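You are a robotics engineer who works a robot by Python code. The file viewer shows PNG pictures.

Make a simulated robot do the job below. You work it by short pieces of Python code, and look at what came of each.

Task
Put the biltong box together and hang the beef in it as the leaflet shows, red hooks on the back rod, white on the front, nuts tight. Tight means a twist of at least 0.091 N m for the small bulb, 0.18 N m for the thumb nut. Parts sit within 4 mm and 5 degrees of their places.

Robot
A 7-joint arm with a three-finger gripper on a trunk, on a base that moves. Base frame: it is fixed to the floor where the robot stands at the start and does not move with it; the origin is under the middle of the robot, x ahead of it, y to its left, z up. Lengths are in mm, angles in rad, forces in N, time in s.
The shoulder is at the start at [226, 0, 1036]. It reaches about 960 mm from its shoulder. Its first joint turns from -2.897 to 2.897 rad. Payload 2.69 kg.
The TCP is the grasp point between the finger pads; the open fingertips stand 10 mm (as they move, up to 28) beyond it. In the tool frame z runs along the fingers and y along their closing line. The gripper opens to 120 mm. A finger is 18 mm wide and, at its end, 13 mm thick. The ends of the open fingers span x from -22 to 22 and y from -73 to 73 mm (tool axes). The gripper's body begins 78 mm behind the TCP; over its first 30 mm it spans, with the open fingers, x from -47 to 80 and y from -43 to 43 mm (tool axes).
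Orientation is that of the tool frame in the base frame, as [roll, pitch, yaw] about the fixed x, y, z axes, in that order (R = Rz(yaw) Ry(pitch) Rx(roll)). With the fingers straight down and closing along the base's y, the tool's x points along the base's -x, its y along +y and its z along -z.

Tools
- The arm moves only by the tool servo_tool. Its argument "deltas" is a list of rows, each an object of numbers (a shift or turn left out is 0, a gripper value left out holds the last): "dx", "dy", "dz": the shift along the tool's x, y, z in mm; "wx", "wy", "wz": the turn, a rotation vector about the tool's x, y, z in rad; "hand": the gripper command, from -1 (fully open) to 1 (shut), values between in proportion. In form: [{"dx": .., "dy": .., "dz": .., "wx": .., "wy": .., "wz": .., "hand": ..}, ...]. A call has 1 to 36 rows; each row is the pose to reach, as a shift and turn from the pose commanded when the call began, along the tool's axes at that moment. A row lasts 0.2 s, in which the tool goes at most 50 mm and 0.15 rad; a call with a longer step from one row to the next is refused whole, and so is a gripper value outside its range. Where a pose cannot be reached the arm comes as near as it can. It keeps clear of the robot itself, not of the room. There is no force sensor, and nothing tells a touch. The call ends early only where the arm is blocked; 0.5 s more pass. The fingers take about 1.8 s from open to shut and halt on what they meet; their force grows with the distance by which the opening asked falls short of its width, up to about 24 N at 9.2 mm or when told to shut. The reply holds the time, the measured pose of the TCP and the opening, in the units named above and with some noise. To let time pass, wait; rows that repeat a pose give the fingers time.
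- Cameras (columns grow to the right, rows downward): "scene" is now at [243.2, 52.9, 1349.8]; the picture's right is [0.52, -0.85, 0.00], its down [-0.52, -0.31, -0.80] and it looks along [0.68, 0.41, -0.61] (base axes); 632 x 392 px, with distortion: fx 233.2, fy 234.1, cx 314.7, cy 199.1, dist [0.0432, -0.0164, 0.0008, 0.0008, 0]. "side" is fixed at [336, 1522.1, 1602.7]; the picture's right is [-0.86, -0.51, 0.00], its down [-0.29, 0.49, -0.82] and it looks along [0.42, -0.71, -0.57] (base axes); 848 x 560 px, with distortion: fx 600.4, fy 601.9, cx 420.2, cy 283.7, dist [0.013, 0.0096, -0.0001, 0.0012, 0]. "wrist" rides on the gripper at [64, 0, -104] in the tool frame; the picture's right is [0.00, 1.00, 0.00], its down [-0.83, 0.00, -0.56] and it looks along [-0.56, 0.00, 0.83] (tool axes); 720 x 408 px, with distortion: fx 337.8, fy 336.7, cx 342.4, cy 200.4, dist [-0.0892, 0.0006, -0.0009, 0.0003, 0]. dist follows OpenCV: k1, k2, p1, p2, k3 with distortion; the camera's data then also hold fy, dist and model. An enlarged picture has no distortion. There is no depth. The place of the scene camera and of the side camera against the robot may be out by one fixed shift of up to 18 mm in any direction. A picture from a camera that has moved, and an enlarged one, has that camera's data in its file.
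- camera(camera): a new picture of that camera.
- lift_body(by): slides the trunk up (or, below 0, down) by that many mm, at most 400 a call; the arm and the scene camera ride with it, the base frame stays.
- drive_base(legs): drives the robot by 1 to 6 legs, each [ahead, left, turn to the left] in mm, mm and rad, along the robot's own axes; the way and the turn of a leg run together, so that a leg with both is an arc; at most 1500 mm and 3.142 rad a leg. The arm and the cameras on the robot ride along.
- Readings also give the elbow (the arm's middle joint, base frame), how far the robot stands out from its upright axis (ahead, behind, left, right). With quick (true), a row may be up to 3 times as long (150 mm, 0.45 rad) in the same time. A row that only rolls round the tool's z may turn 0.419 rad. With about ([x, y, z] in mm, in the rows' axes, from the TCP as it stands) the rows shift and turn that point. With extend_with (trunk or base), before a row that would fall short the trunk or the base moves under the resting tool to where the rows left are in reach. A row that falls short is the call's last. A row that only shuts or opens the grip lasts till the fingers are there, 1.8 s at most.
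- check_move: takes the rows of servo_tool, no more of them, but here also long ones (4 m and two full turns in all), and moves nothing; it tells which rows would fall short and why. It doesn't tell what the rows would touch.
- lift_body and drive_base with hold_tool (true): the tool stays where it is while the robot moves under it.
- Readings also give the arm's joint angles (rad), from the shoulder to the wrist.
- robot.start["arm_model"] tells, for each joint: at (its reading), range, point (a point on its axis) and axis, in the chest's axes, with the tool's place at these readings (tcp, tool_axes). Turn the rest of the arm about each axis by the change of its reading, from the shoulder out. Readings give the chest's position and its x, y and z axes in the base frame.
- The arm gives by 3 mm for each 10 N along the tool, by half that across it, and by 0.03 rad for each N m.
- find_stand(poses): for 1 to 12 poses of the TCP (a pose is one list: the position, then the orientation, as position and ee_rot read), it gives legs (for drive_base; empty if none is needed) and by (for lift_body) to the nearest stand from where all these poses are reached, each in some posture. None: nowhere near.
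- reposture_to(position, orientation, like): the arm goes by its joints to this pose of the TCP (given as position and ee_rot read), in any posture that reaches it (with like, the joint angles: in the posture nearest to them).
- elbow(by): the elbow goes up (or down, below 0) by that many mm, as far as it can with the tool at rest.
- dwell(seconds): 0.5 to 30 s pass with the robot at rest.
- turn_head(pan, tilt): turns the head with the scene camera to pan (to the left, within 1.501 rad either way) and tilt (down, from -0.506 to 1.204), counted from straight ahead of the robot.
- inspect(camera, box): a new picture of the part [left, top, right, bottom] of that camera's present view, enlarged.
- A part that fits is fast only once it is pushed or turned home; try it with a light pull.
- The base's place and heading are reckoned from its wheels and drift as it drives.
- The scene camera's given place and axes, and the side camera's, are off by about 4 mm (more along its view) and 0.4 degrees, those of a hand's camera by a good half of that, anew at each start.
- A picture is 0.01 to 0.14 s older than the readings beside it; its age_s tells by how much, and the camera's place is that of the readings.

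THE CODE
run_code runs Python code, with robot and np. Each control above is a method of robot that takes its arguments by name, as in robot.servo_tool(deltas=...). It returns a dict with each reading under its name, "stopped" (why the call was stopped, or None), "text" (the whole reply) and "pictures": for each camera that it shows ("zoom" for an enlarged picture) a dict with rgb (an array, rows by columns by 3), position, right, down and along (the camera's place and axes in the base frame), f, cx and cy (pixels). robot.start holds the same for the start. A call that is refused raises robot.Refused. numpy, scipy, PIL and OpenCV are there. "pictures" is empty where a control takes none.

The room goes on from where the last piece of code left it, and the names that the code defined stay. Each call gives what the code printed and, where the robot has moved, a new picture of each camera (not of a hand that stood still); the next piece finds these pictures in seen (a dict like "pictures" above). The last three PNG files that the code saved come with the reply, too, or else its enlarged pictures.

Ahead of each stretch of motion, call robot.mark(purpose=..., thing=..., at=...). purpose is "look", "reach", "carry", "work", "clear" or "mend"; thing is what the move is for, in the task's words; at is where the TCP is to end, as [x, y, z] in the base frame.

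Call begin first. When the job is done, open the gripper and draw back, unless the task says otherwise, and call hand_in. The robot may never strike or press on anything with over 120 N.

Request:
begin()

```text
The code runs in /workdir/runs/start0.
time_s: 0.0
position: [437.0, -235.3, 1056.5]
ee_rot: [-3.141, 0.001, 3.14]
grip_width: 119.9
joint angles: [-0.229, 1.751, 0.888, 2.143, -2.138, -2.011, -2.108]
elbow: [571.9, 52.3, 1121.3]
trunk travel left (down, up): [-613.0, 0.0]
robot x, y, heading: [2.0, -2.2, -0.003]
stands out: [647.0, 306.0, 306.0, 317.0]
chest position: [125.7, 0.8, 1036.7]
chest axes: [[1.0, 0.0, 0.0], [0.0, 1.0, 0.0], [0.0, 0.0, 1.0]]
head pan, tilt: [0.546, 0.651]
at 0 s; pictures: scene, wrist, side
```

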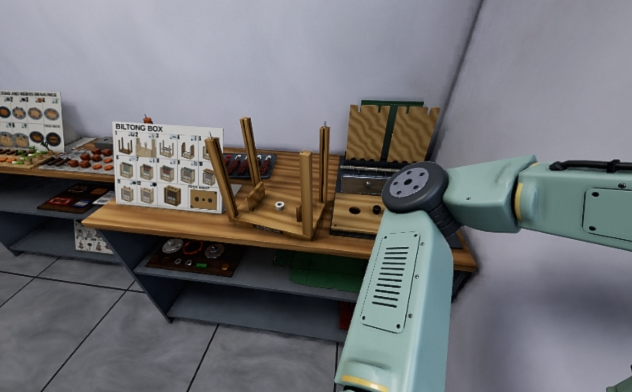

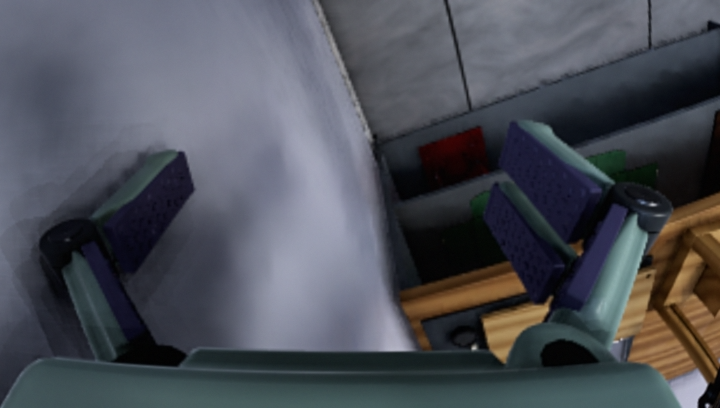

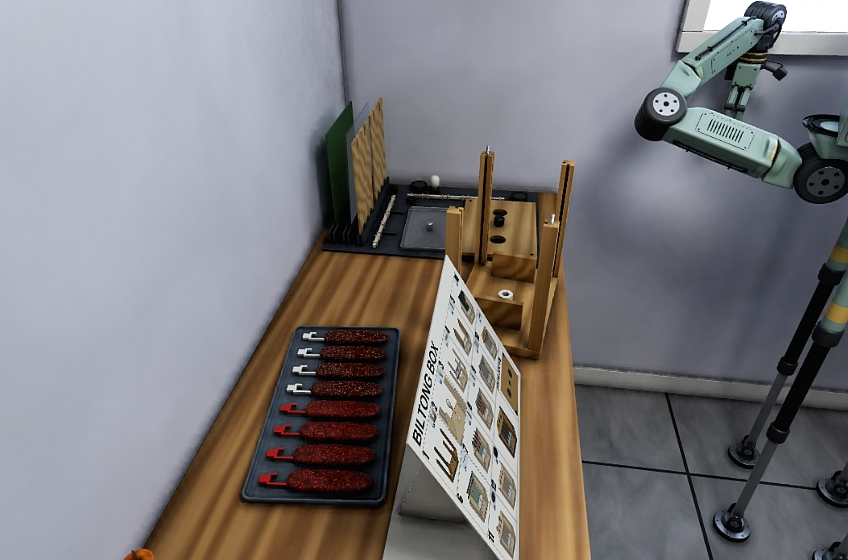

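```python
import numpy as np, cv2
from PIL import Image
print(robot.start.keys())
print(robot.start['arm_model'])
for k,v in robot.start['pictures'].items():
    print(k,{a:b for a,b in v.items() if a!='rgb'})
r=robot.inspect(camera='scene',box=[105,115,230,220])
print(r['text'])
print({a:b for a,b in r['pictures']['zoom'].items() if a!='rgb'}, r['pictures']['zoom']['rgb'].shape)
```

```text
dict_keys(['stopped', 'text', 'time_s', 'position', 'ee_rot', 'grip_width', 'joint angles', 'elbow', 'trunk travel left (down, up)', 'robot x, y, heading', 'stands out', 'chest position', 'chest axes', 'head pan, tilt', 'pictures', 'arm_model'])
{'at': [-0.22881, 1.74987, 0.88837, 2.14292, -2.13733, -2.00992, -2.10766], 'range': [[-2.86234, 2.86234], [-1.15192, 2.16421], [-2.56563, 2.56563], [0.03491, 2.56563], [-2.86234, 2.86234], [-2.00713, 2.00713], [-3.00197, 3.00197]], 'point': [[100.0, 0.0, 100.0], [100.0, 0.0, 0.0], [203.5, 24.1, 19.2], [447.4, 52.8, 86.0], [423.7, -45.1, 152.2], [310.4, -235.5, 256.3], [310.4, -235.5, 186.3]], 'axis': [[0.0, 0.0, -1.0], [0.2268, -0.9739, 0.0], [0.9584, 0.2232, 0.1781], [0.2777, -0.5829, -0.7636], [-0.4629, -0.7777, 0.4253], [-0.8593, 0.5115, 0.0], [-0.0001, -0.0001, -1.0]], 'slides': [False, False, False, False, False, False, False], 'tcp': [310.4, -235.5, 20.9], 'tool_axes': [[-1.0, -0.0001, 0.0001], [-0.0001, 1.0, -0.0001], [-0.0001, -0.0001, -1.0]]}
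scene {'position': array([ 243.2,   52.9, 1349.8]), 'right': array([ 0.5191, -0.8547,  0.    ]), 'down': array([-0.5178, -0.3145, -0.7956]), 'along': array([ 0.68  ,  0.413 , -0.6059]), 'f': 233.2, 'cx': 314.7, 'cy': 199.1, 'fy': 234.1, 'dist': array([ 0.0432, -0.0164,  0.0008,  0.0008,  0.    ]), 'model': 'radial', 'age_s': 0.039}
wrist {'position': array([ 372. , -234.6, 1161. ]), 'right': array([-3.9e-03,  1.0e+00,  5.0e-04]), 'down': array([0.8309, 0.003 , 0.5566]), 'along': array([ 0.5566,  0.0026, -0.8309]), 'f': 337.8, 'cx': 342.4, 'cy': 200.4, 'fy': 336.7, 'dist': array([-0.0892,  0.0006, -0.0009,  0.0003,  0.    ]), 'model': 'radial', 'age_s': 0.036}
side {'position': array([ 336. , 1522.1, 1602.7]), 'right': array([-0.858 , -0.5137,  0.    ]), 'down': array([-0.2912,  0.4864, -0.8238]), 'along': array([ 0.4231, -0.7068, -0.5669]), 'f': 600.4, 'cx': 420.2, 'cy': 283.7, 'fy': 601.9, 'dist': array([ 0.013 ,  0.0096, -0.0001,  0.0012,  0.    ]), 'model': 'radial', 'age_s': 0.093}
3.75 times; it has an f, cx and cy of its own
{'position': array([ 243.2,   52.9, 1349.8]), 'right': array([ 0.5191, -0.8547,  0.    ]), 'down': array([-0.5178, -0.3145, -0.7956]), 'along': array([ 0.68  ,  0.413 , -0.6059]), 'f': 874.8, 'cx': 858.4, 'cy': 311.6, 'age_s': 0.039} (389, 632, 3)
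at 0 s; pictures: 002_zoom.png
```

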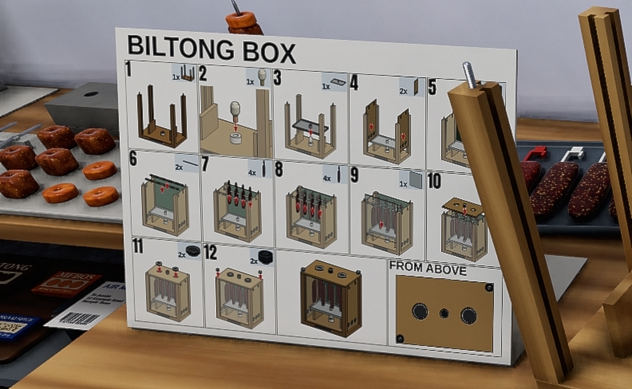

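```python
def zoom(cam,box,name=None,scale=1):
    r=robot.inspect(camera=cam,box=box)
    p=r['pictures']['zoom']
    if name:
        im=Image.fromarray(p['rgb'])
        if scale!=1: im=im.resize((int(im.width*scale),int(im.height*scale)),Image.LANCZOS)
        im.save(name)
    return p
a=zoom('scene',[112,130,172,167],'a.png',2)
b=zoom('scene',[160,132,220,169],'b.png',2)
c=zoom('scene',[112,155,172,192],'c.png',2)
```

```text
at 0 s; pictures: a.png, b.png, c.png
```

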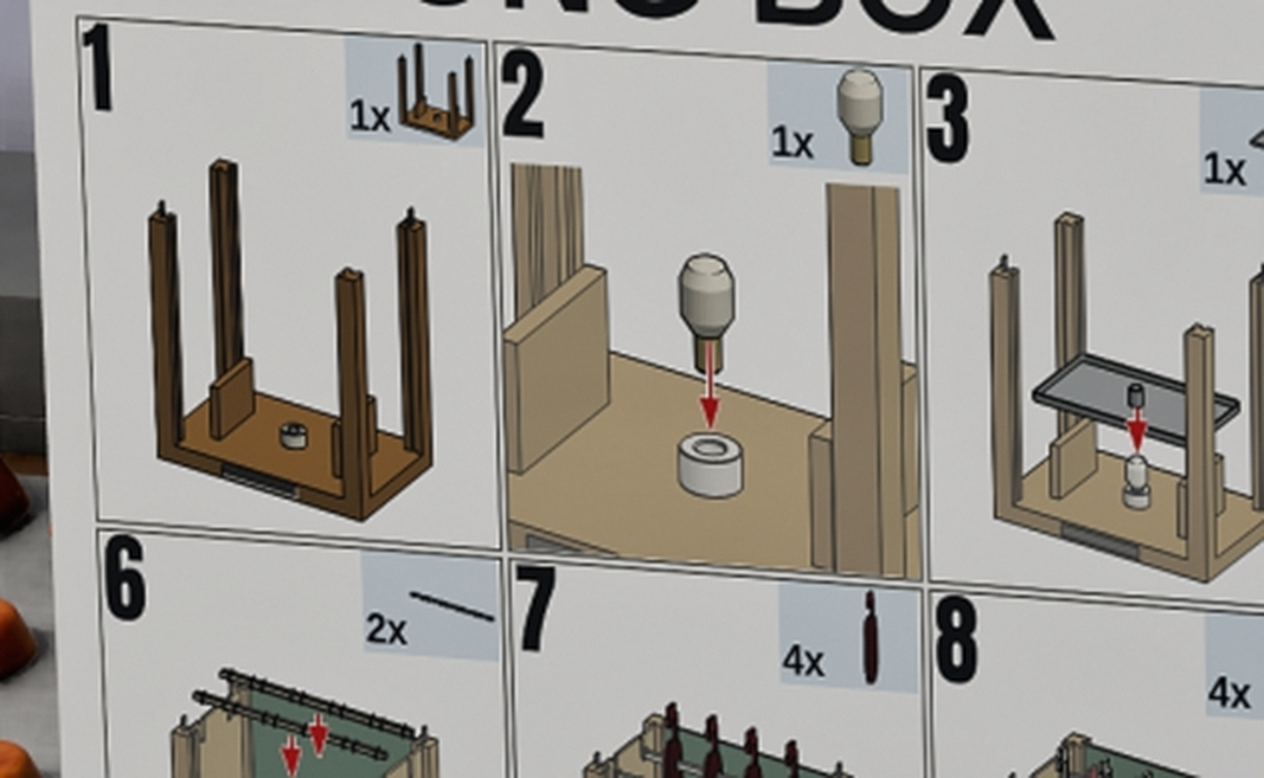

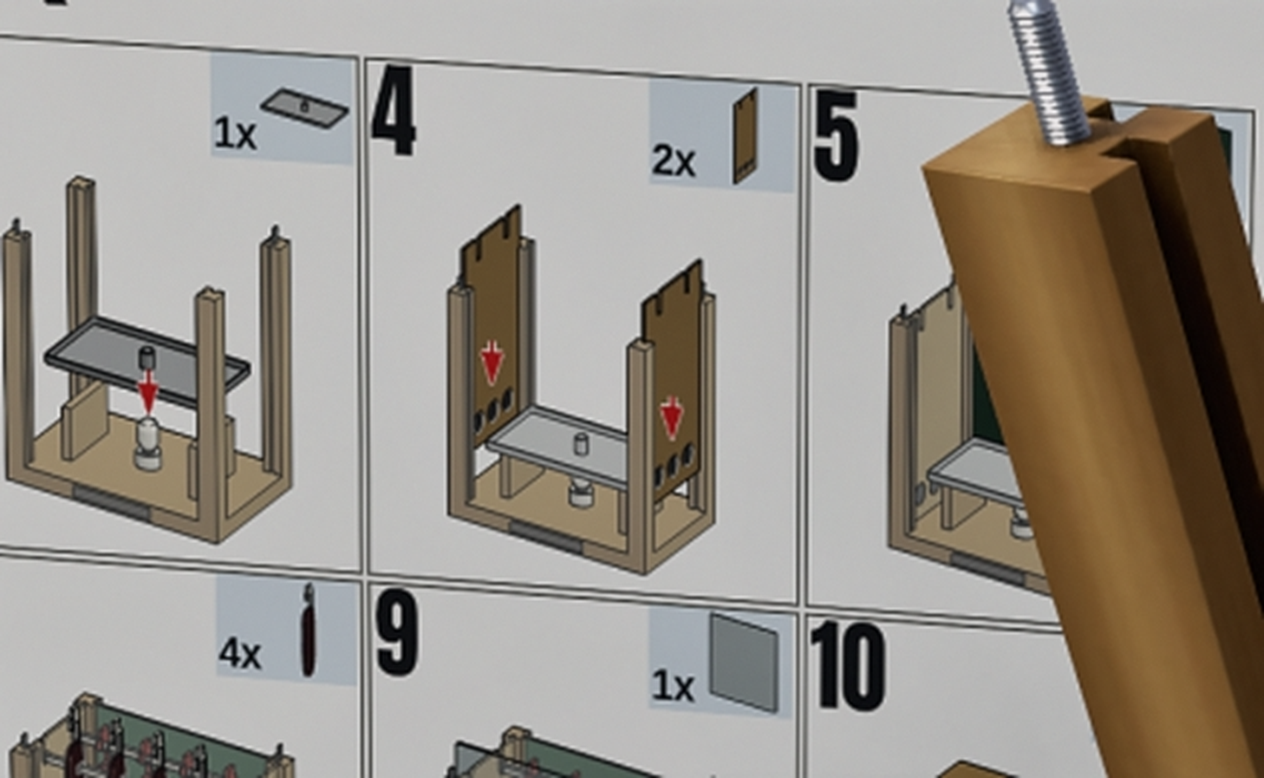

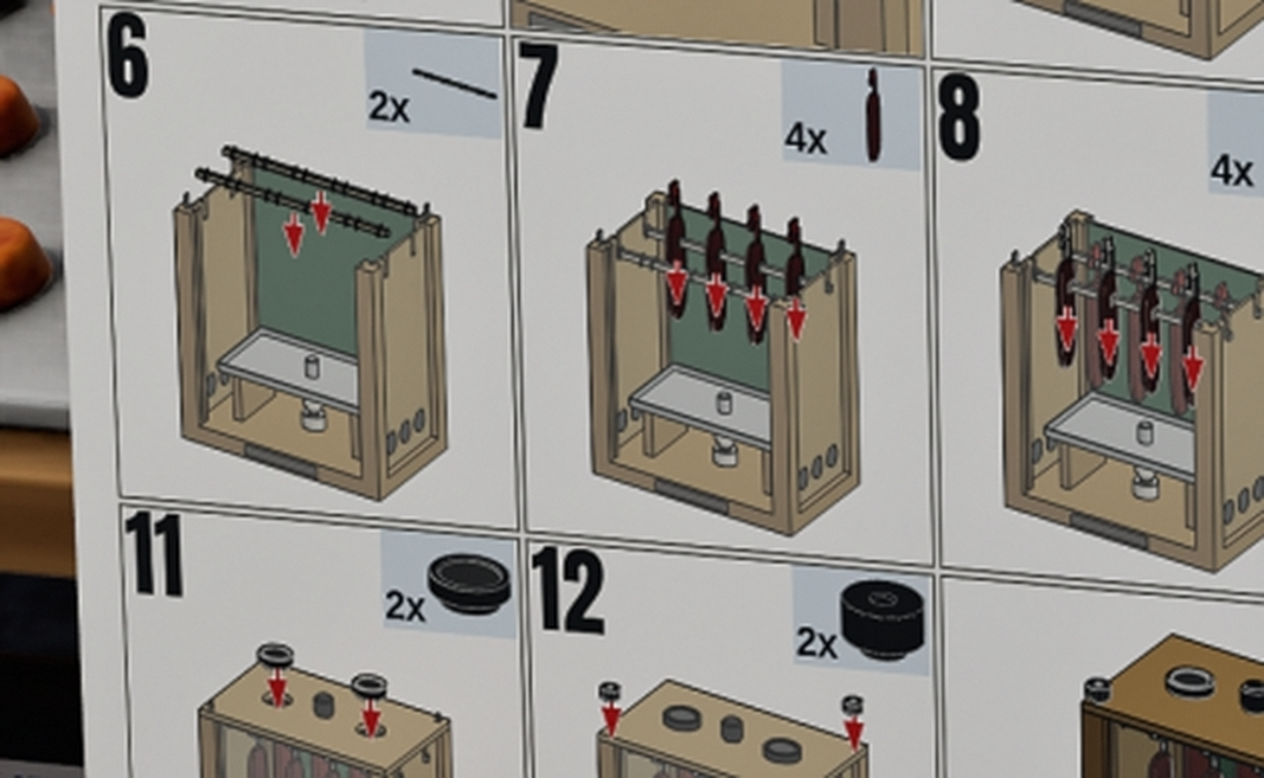

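```python
a=zoom('scene',[160,157,225,194],'a.png',2)
b=zoom('scene',[112,178,172,215],'b.png',2)
c=zoom('scene',[160,180,225,218],'c.png',2)
```

```text
at 0 s; pictures: a.png, b.png, c.png
```

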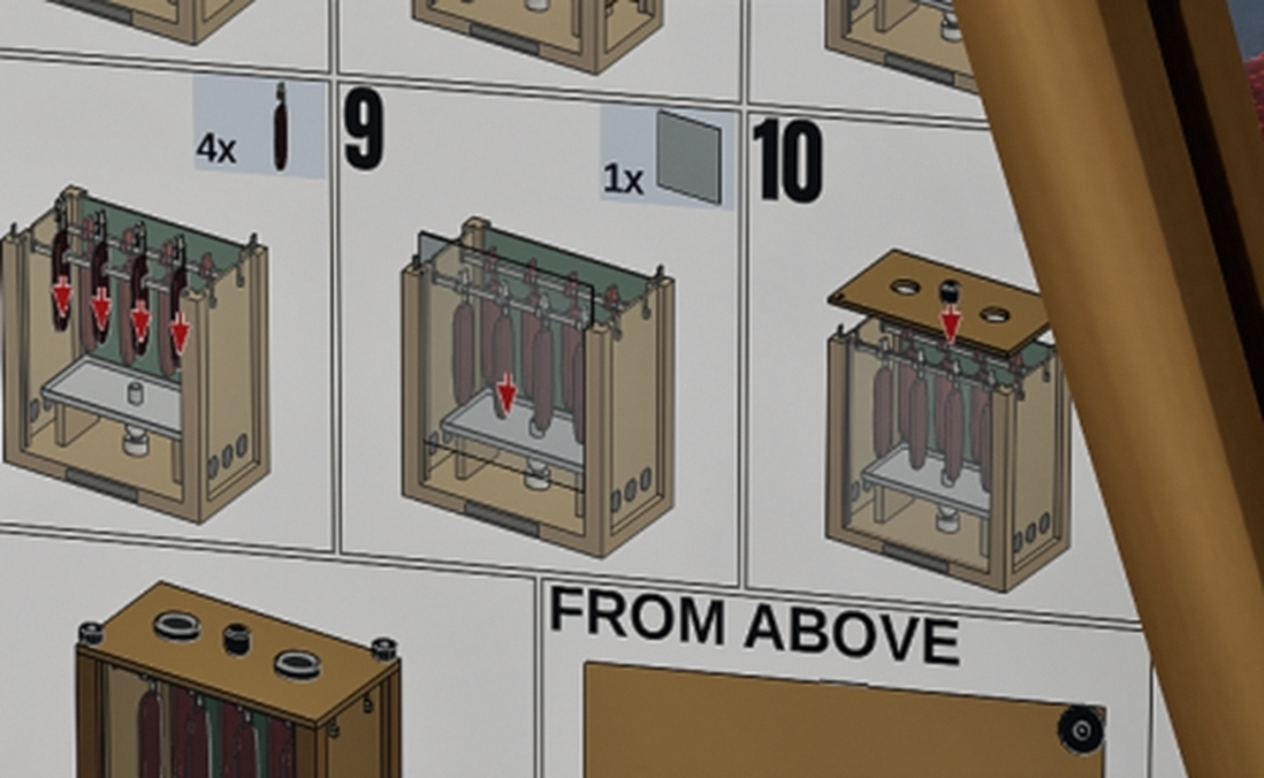

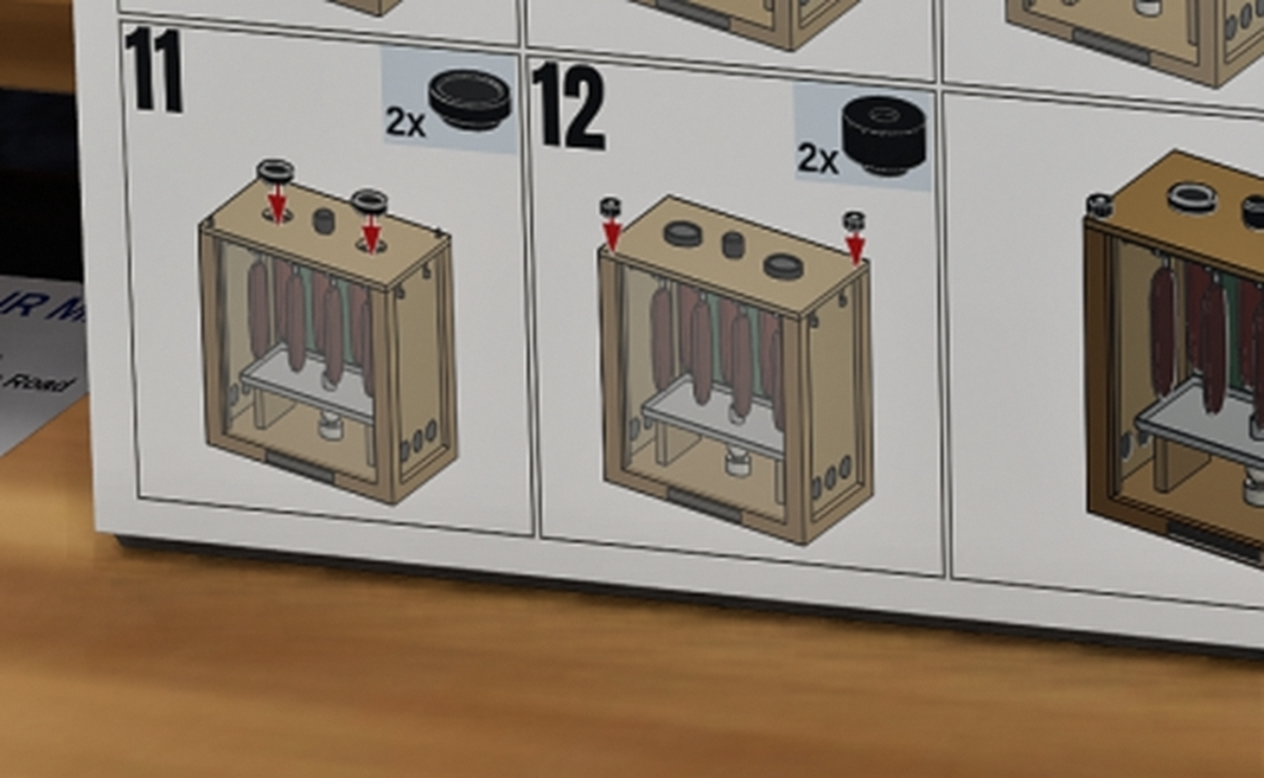

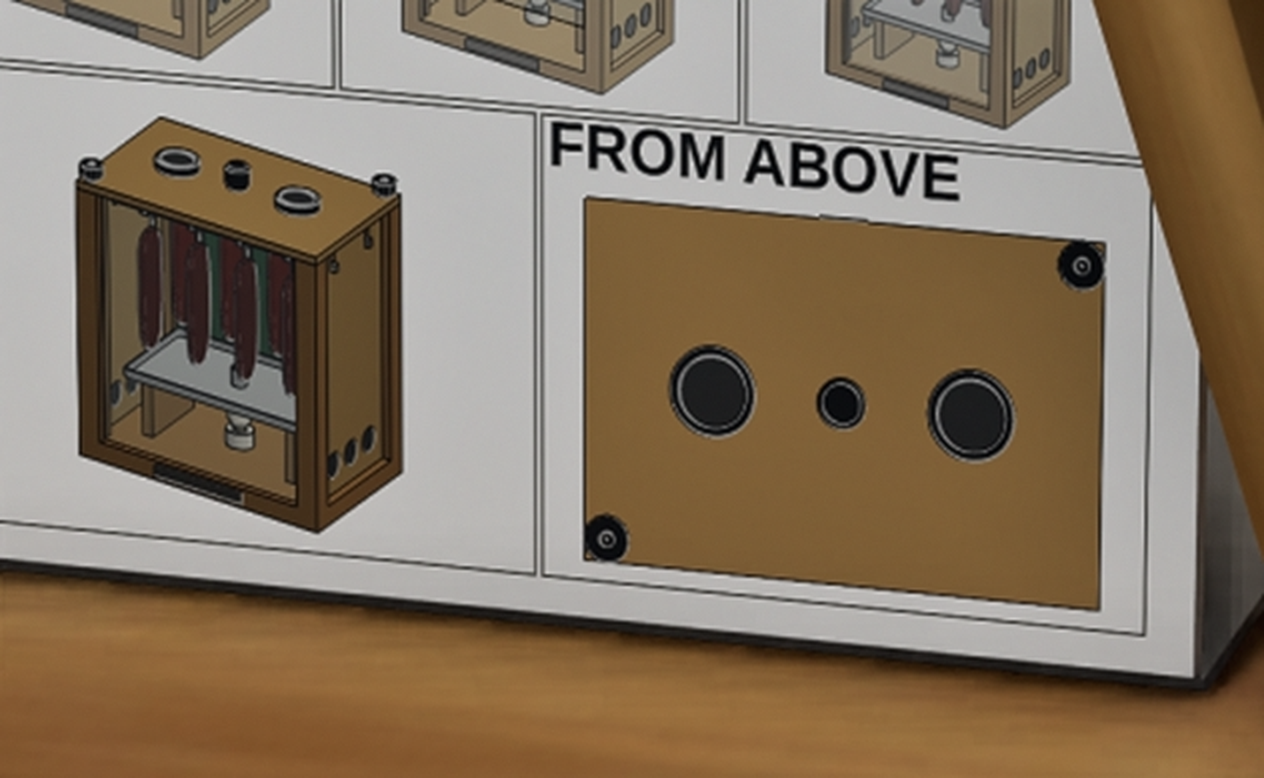

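```python
a=zoom('side',[310,85,600,275],'a.png',1.6)
b=zoom('side',[430,130,620,370],'b.png',1.6)
c=zoom('side',[220,310,440,520],'c.png',1.6)
```

```text
at 0 s; pictures: a.png, b.png, c.png
```

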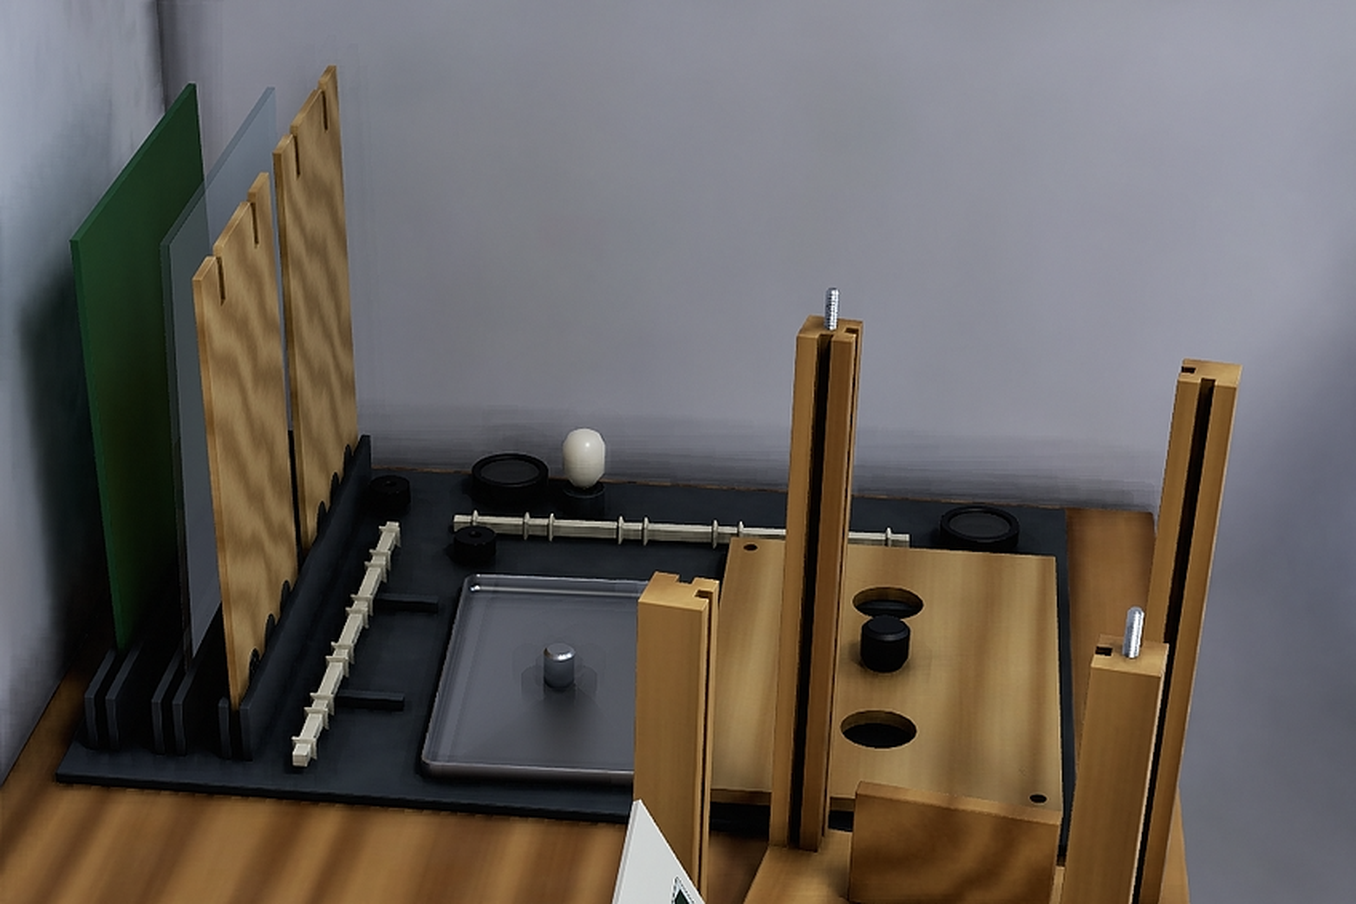

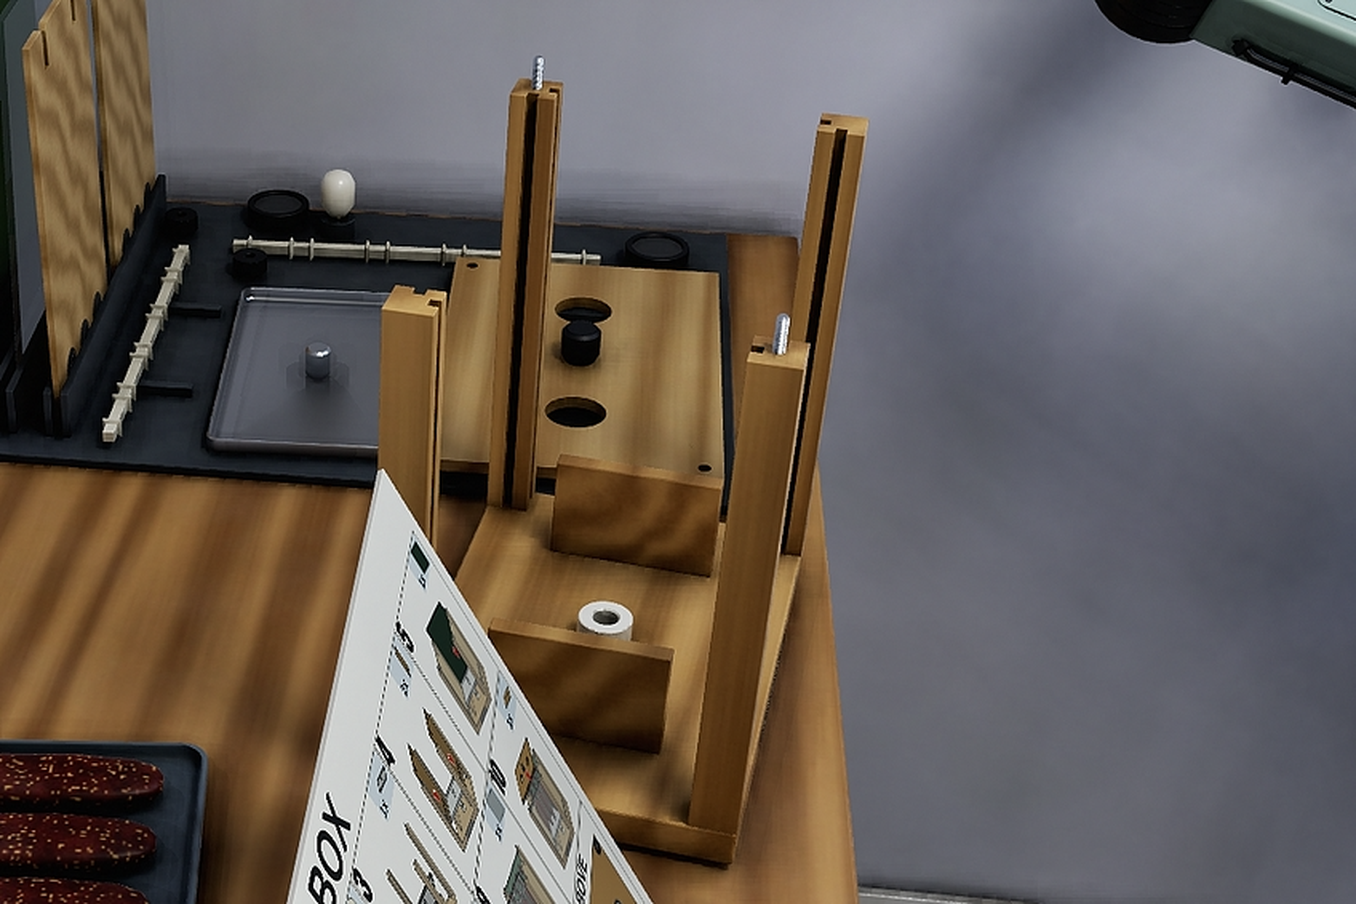

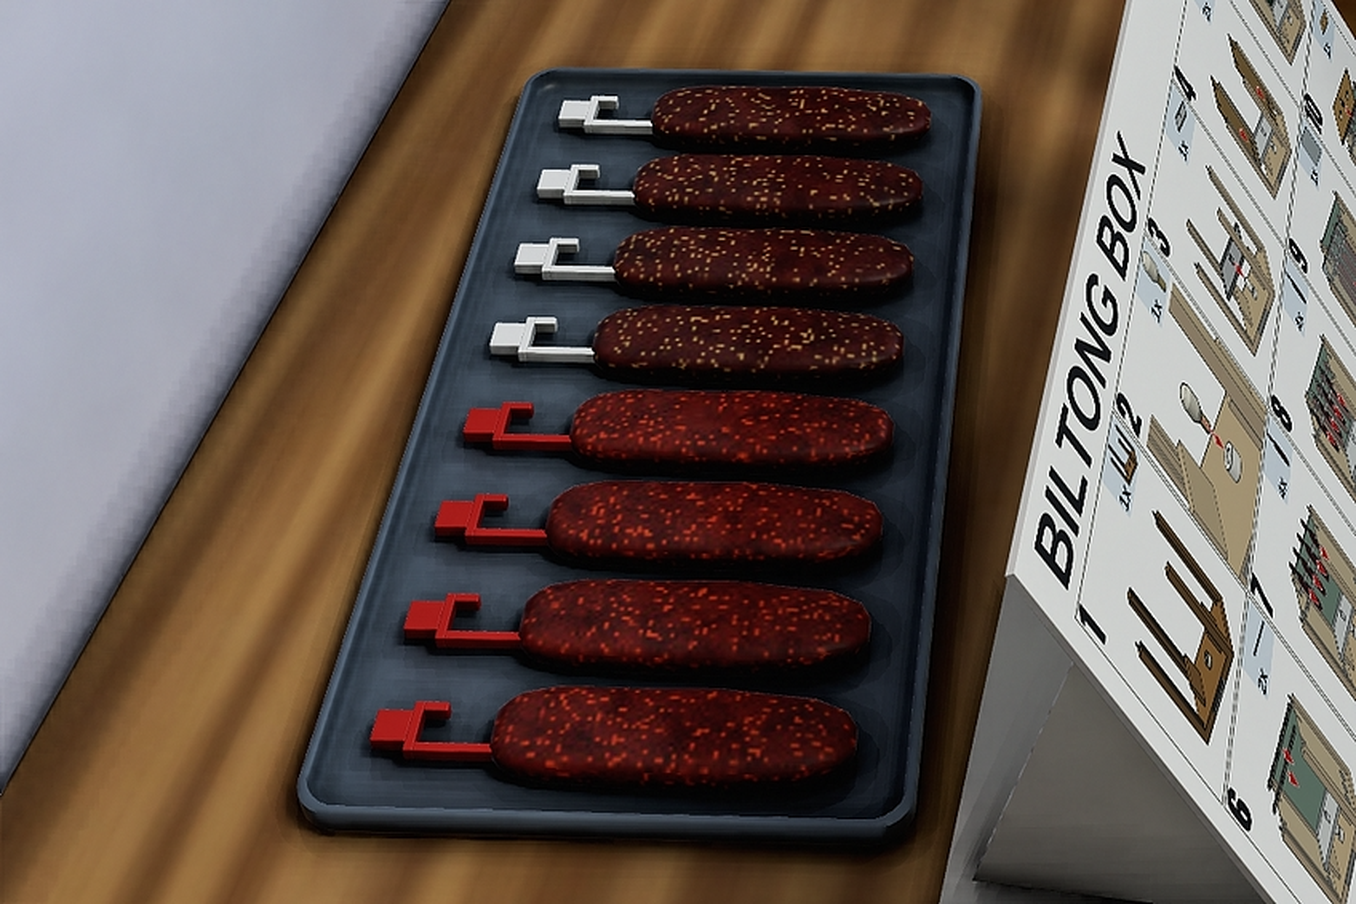

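```python
a=zoom('scene',[190,110,350,250],'a.png',2)
b=zoom('scene',[320,90,480,250],'b.png',2)
c=zoom('side',[370,160,510,255],'c.png',1.6)
```

```text
at 0 s; pictures: a.png, b.png, c.png
```

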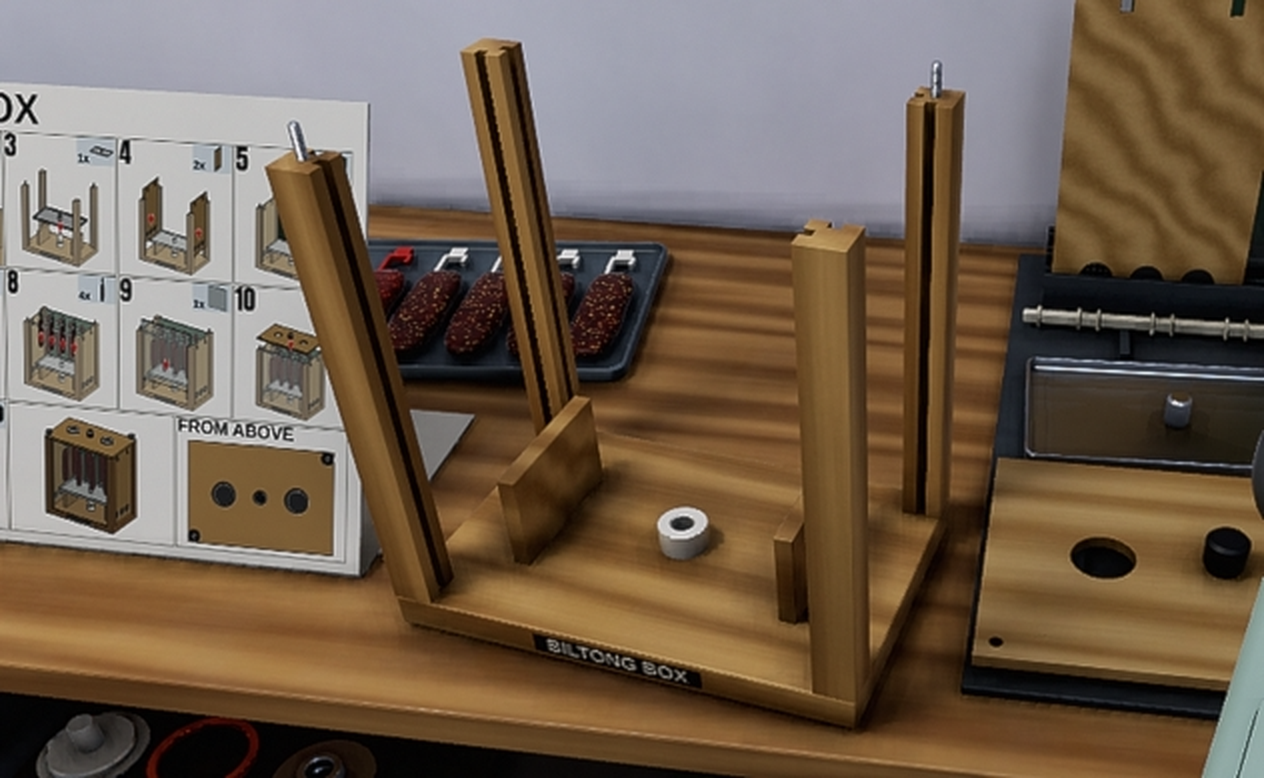

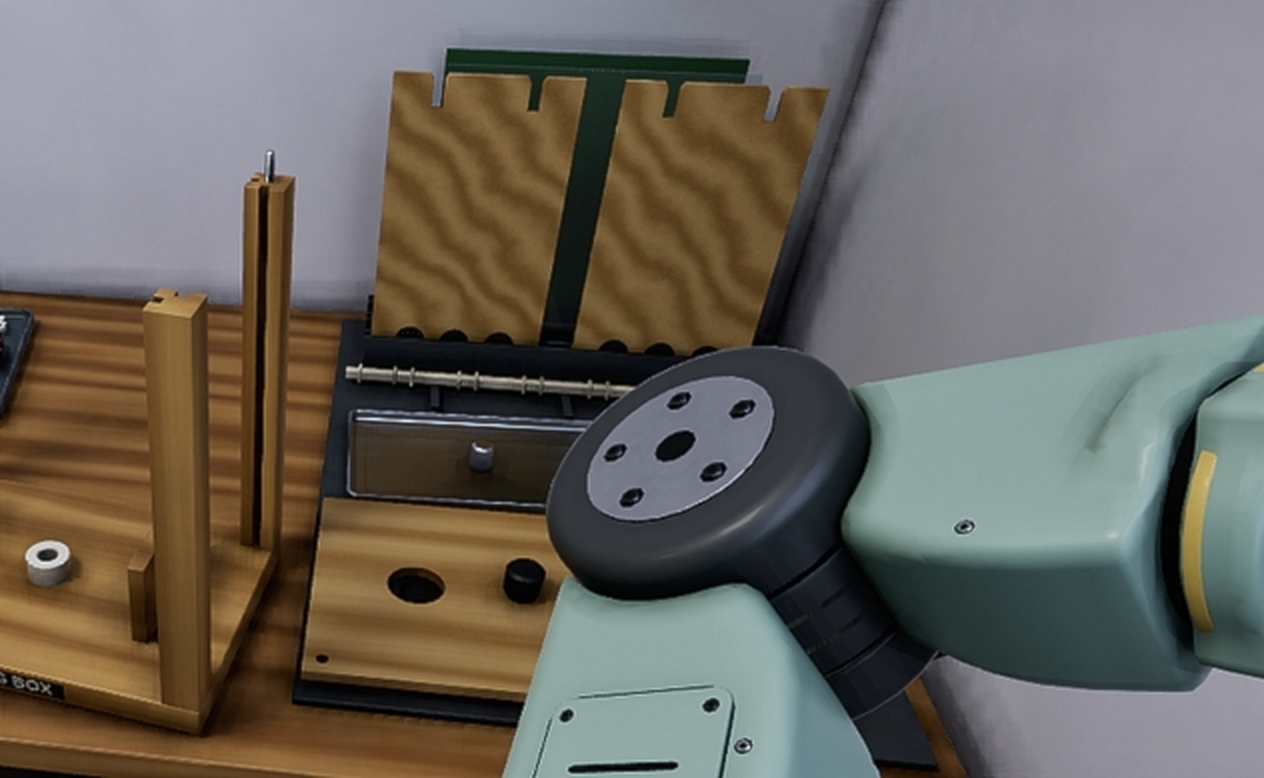

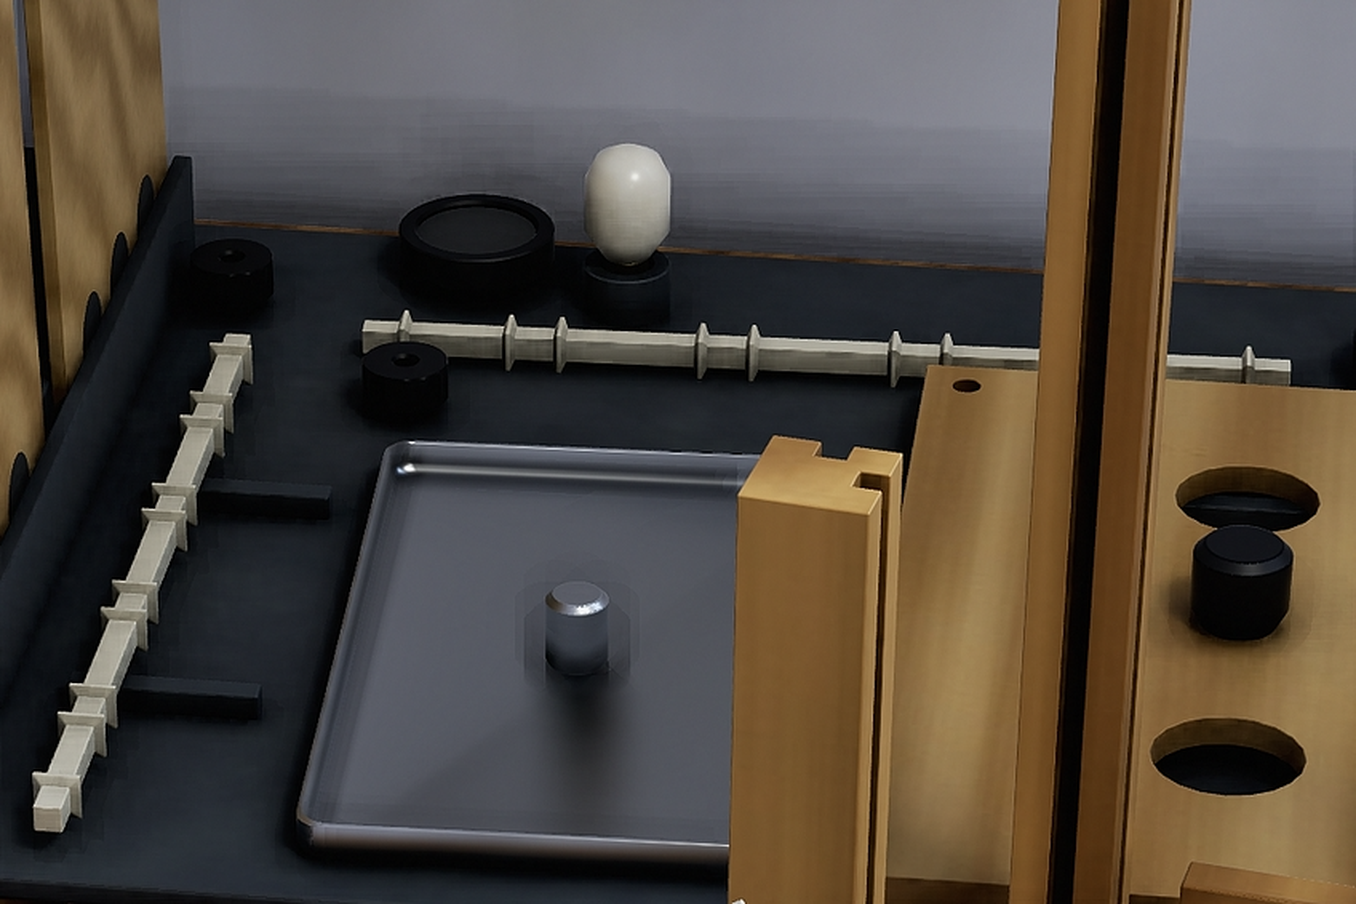

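```python
lib = r'''
import numpy as np, cv2
from PIL import Image, ImageDraw
from scipy.spatial.transform import Rotation as Rot
from scipy.optimize import least_squares
np.set_printoptions(precision=2,suppress=True,linewidth=160)
PICS={}
def reg(name,p,scale=1,save=True):
    q=dict(p); q['scale']=scale; PICS[name]=q
    if save:
        im=Image.fromarray(p['rgb'])
        if scale!=1: im=im.resize((int(round(im.width*scale)),int(round(im.height*scale))),Image.LANCZOS)
        im.save(name+'.png')
    return q
def Z(cam,box,name,scale=None,save=True):
    r=robot.inspect(camera=cam,box=[int(round(b)) for b in box])
    p=r['pictures']['zoom']
    if scale is None: scale={'scene':2,'side':1.5,'wrist':1.75}[cam]
    return reg(name,p,scale,save)
def C(cam,name,scale=None,save=True):
    r=robot.camera(camera=cam)
    if scale is None: scale={'scene':2,'side':1.5,'wrist':1.75}[cam]
    return reg(name,r['pictures'][cam],scale,save)
def _P(p): return PICS[p] if isinstance(p,str) else p
def camR(p):
    M=np.array([p['right'],p['down'],p['along']],float).T
    u,s,vt=np.linalg.svd(M); return u@vt
def ray(p,u,v):
    p=_P(p); s=p.get('scale',1)
    u=(u+0.5)/s-0.5; v=(v+0.5)/s-0.5
    fy=p.get('fy',p['f'])
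    if 'dist' in p and p['dist'] is not None:
        K=np.array([[p['f'],0,p['cx']],[0,fy,p['cy']],[0,0,1]])
        x,y=cv2.undistortPointsIter(np.array([[[u,v]]],float),K,np.array(p['dist'],float),None,None,(3,50,1e-10))[0,0]
    else:
        x=(u-p['cx'])/p['f']; y=(v-p['cy'])/fy
    d=camR(p)@np.array([x,y,1.]); return np.array(p['position'],float),d/np.linalg.norm(d)
def proj(p,X):
    p=_P(p); s=p.get('scale',1); X=np.atleast_2d(np.array(X,float))
    c=(X-np.array(p['position'],float))@camR(p)
    x=c[:,0]/c[:,2]; y=c[:,1]/c[:,2]
    if 'dist' in p and p['dist'] is not None:
        k1,k2,p1,p2,k3=p['dist']; r2=x*x+y*y; g=1+k1*r2+k2*r2**2+k3*r2**3
        x,y=x*g+2*p1*x*y+p2*(r2+2*x*x), y*g+p1*(r2+2*y*y)+2*p2*x*y
    u=x*p['f']+p['cx']; v=y*p.get('fy',p['f'])+p['cy']
    return np.c_[(u+0.5)*s-0.5,(v+0.5)*s-0.5]
def onz(p,u,v,z):
    o,d=ray(p,u,v); return o+d*(z-o[2])/d[2]
def onplane(p,u,v,P0,n):
    o,d=ray(p,u,v); n=np.array(n,float); return o+d*((np.array(P0)-o)@n)/(d@n)
def tri(*obs):
    A=np.zeros((3,3)); b=np.zeros(3); rs=[ray(*o) for o in obs]
    for o,d in rs:
        M=np.eye(3)-np.outer(d,d); A+=M; b+=M@o
    X=np.linalg.solve(A,b)
    res=[float(np.linalg.norm(np.cross(X-o,d))) for o,d in rs]
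    return X,np.round(res,2)
'''
open('lib1.py','w').write(lib); exec(lib)
Z('scene',[190,110,350,250],'sa'); Z('side',[430,130,620,370],'sb',1.6); Z('side',[310,85,600,275],'sc',1.6,save=False); Z('scene',[320,90,480,250],'sd',save=False);Z('side',[220,310,440,520],'se',1.6,save=False)
print('FL stud top',tri(('sa',294,123),('sb',783,315)))
print('BR stud top',tri(('sa',936,62),('sb',539,57)))
print('socket',tri(('sa',683,523),('sb',605,617)))
print('FR post top FR corner',tri(('sa',850,253),('sb',868,117)))
print('FL base bottom corner',tri(('sa',408,624),('sb',731,866)))
print('lid knob',tri(('sa',1227,540),('sb',581,329)))
print('tray knob',tri(('sa',1178,398),('sb',318,350)))
print('lid hole',tri(('sa',996,642),('sb',705,468)))
print('side panel corner',tri(('sd',395,72),('sc',197,278)))
print('side panel corner',tri(('sd',829,89),('sc',337,66)))
print('green corner',tri(('sd',447,49),('sc',74,239)))
print('green corner',tri(('sd',749,60),('sc',193,84)))
print('white tab',tri(('sa',624,257),('se',573,110)))
```

```text
FL stud top (array([ 615.98,  608.06, 1111.63]), array([0.28, 0.28]))
BR stud top (array([ 846.67,  384.95, 1113.12]), array([0.14, 0.14]))
socket (array([731.74, 496.87, 832.36]), array([1.8, 1.8]))
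FR post top FR corner (array([ 669.31,  326.73, 1093.99]), array([0.03, 0.03]))
FL base bottom corner (array([601.56, 616.7 , 790.4 ]), array([2.47, 2.47]))
lid knob (array([886.38, 194.42, 839.7 ]), array([0.88, 0.88]))
tray knob (array([1048.14,  286.19,  821.58]), array([1.92, 1.92]))
lid hole (array([753.98, 284.87, 815.45]), array([1.99, 1.99]))
side panel corner (array([1168.25,  444.52, 1074.12]), array([0.37, 0.37]))
side panel corner (array([1297.33,  126.71, 1075.55]), array([1.05, 1.05]))
green corner (array([1254.77,  433.84, 1074.51]), array([0.59, 0.59]))
green corner (array([1351.71,  198.31, 1075.32]), array([1.02, 1.02]))
white tab (array([1041.72,  809.98,  802.16]), array([0.38, 0.38]))
at 0 s; pictures: sa.png, sb.png
```

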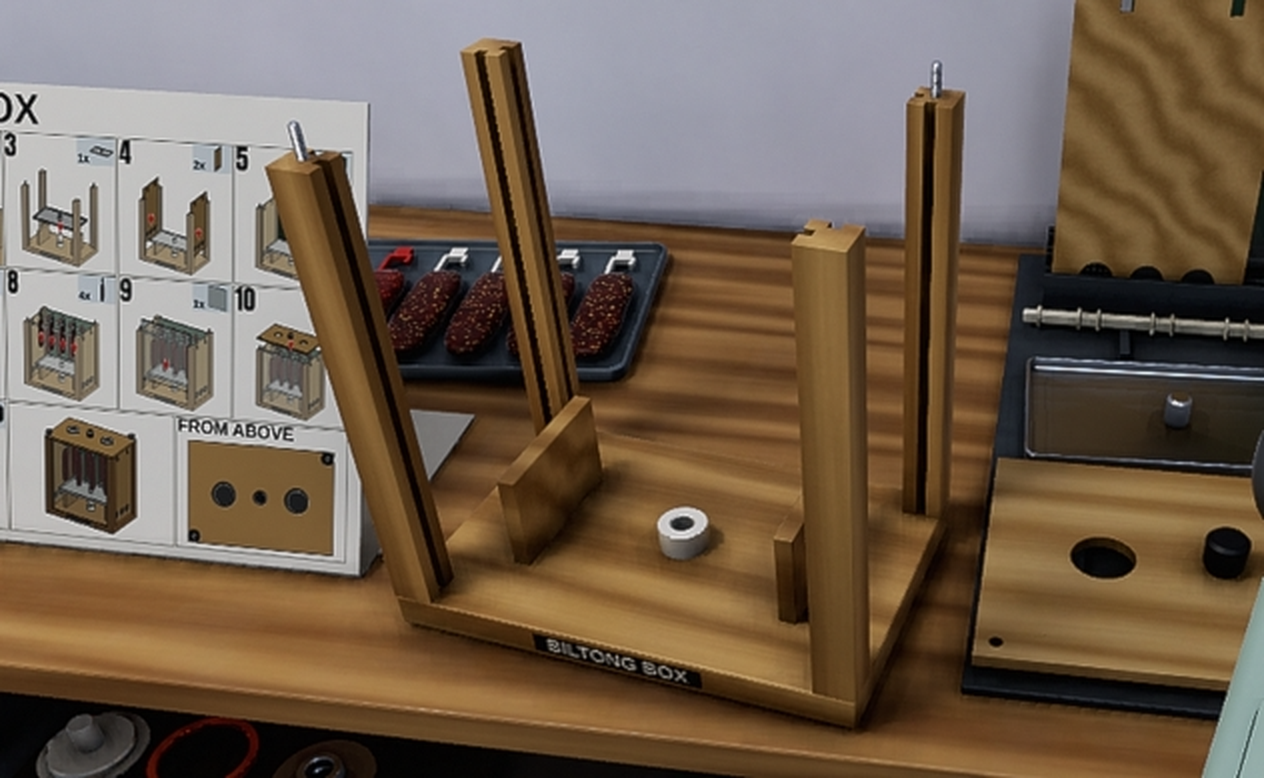

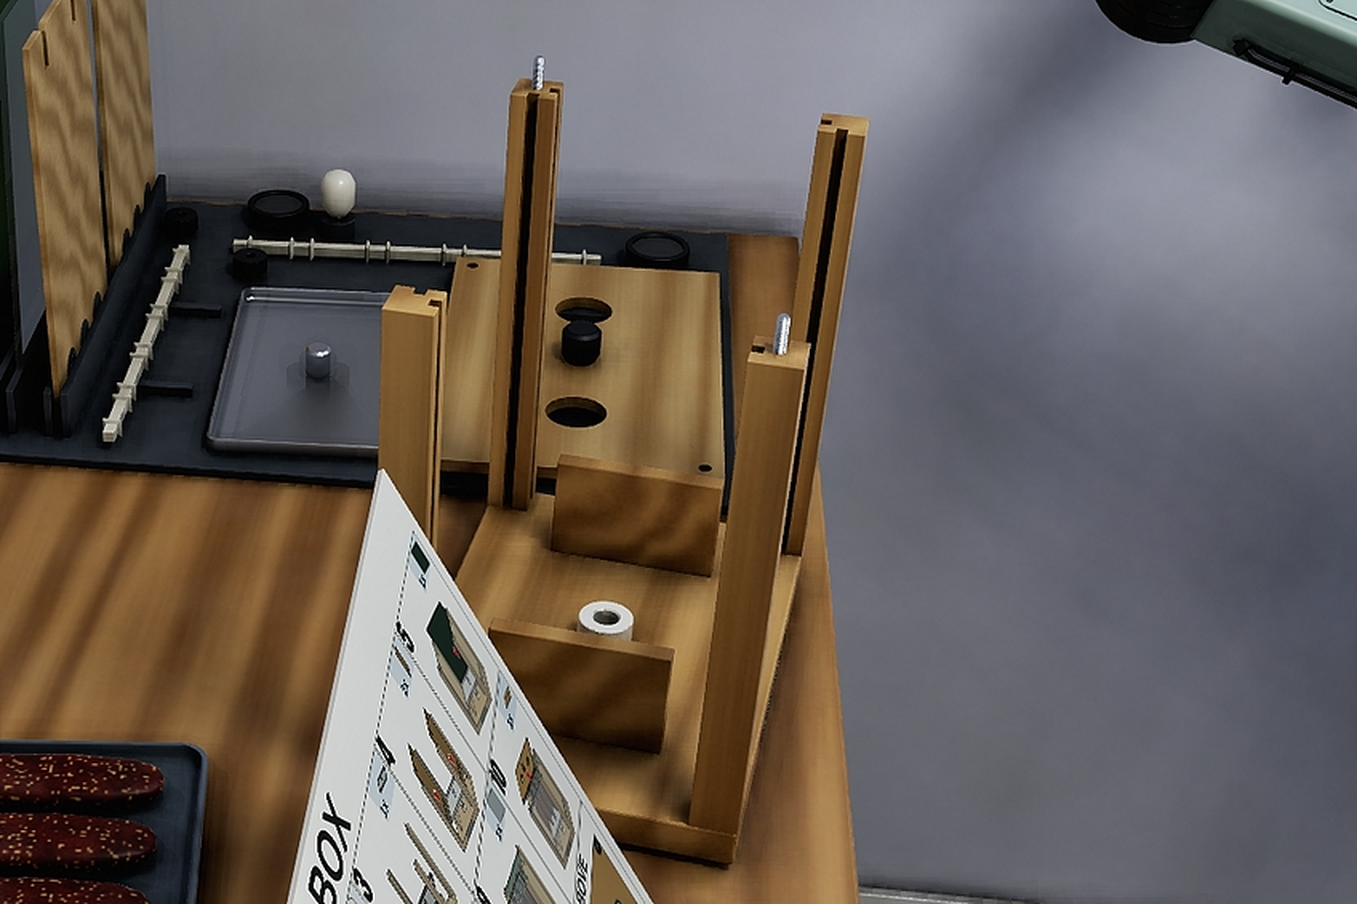

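```python
C('side','s0',1.6); 
Z('side',[250,440,330,500],'h1',1.6); Z('scene',[230,145,285,180],'h2')
```

```text
at 0 s; pictures: s0.png, h1.png, h2.png
```

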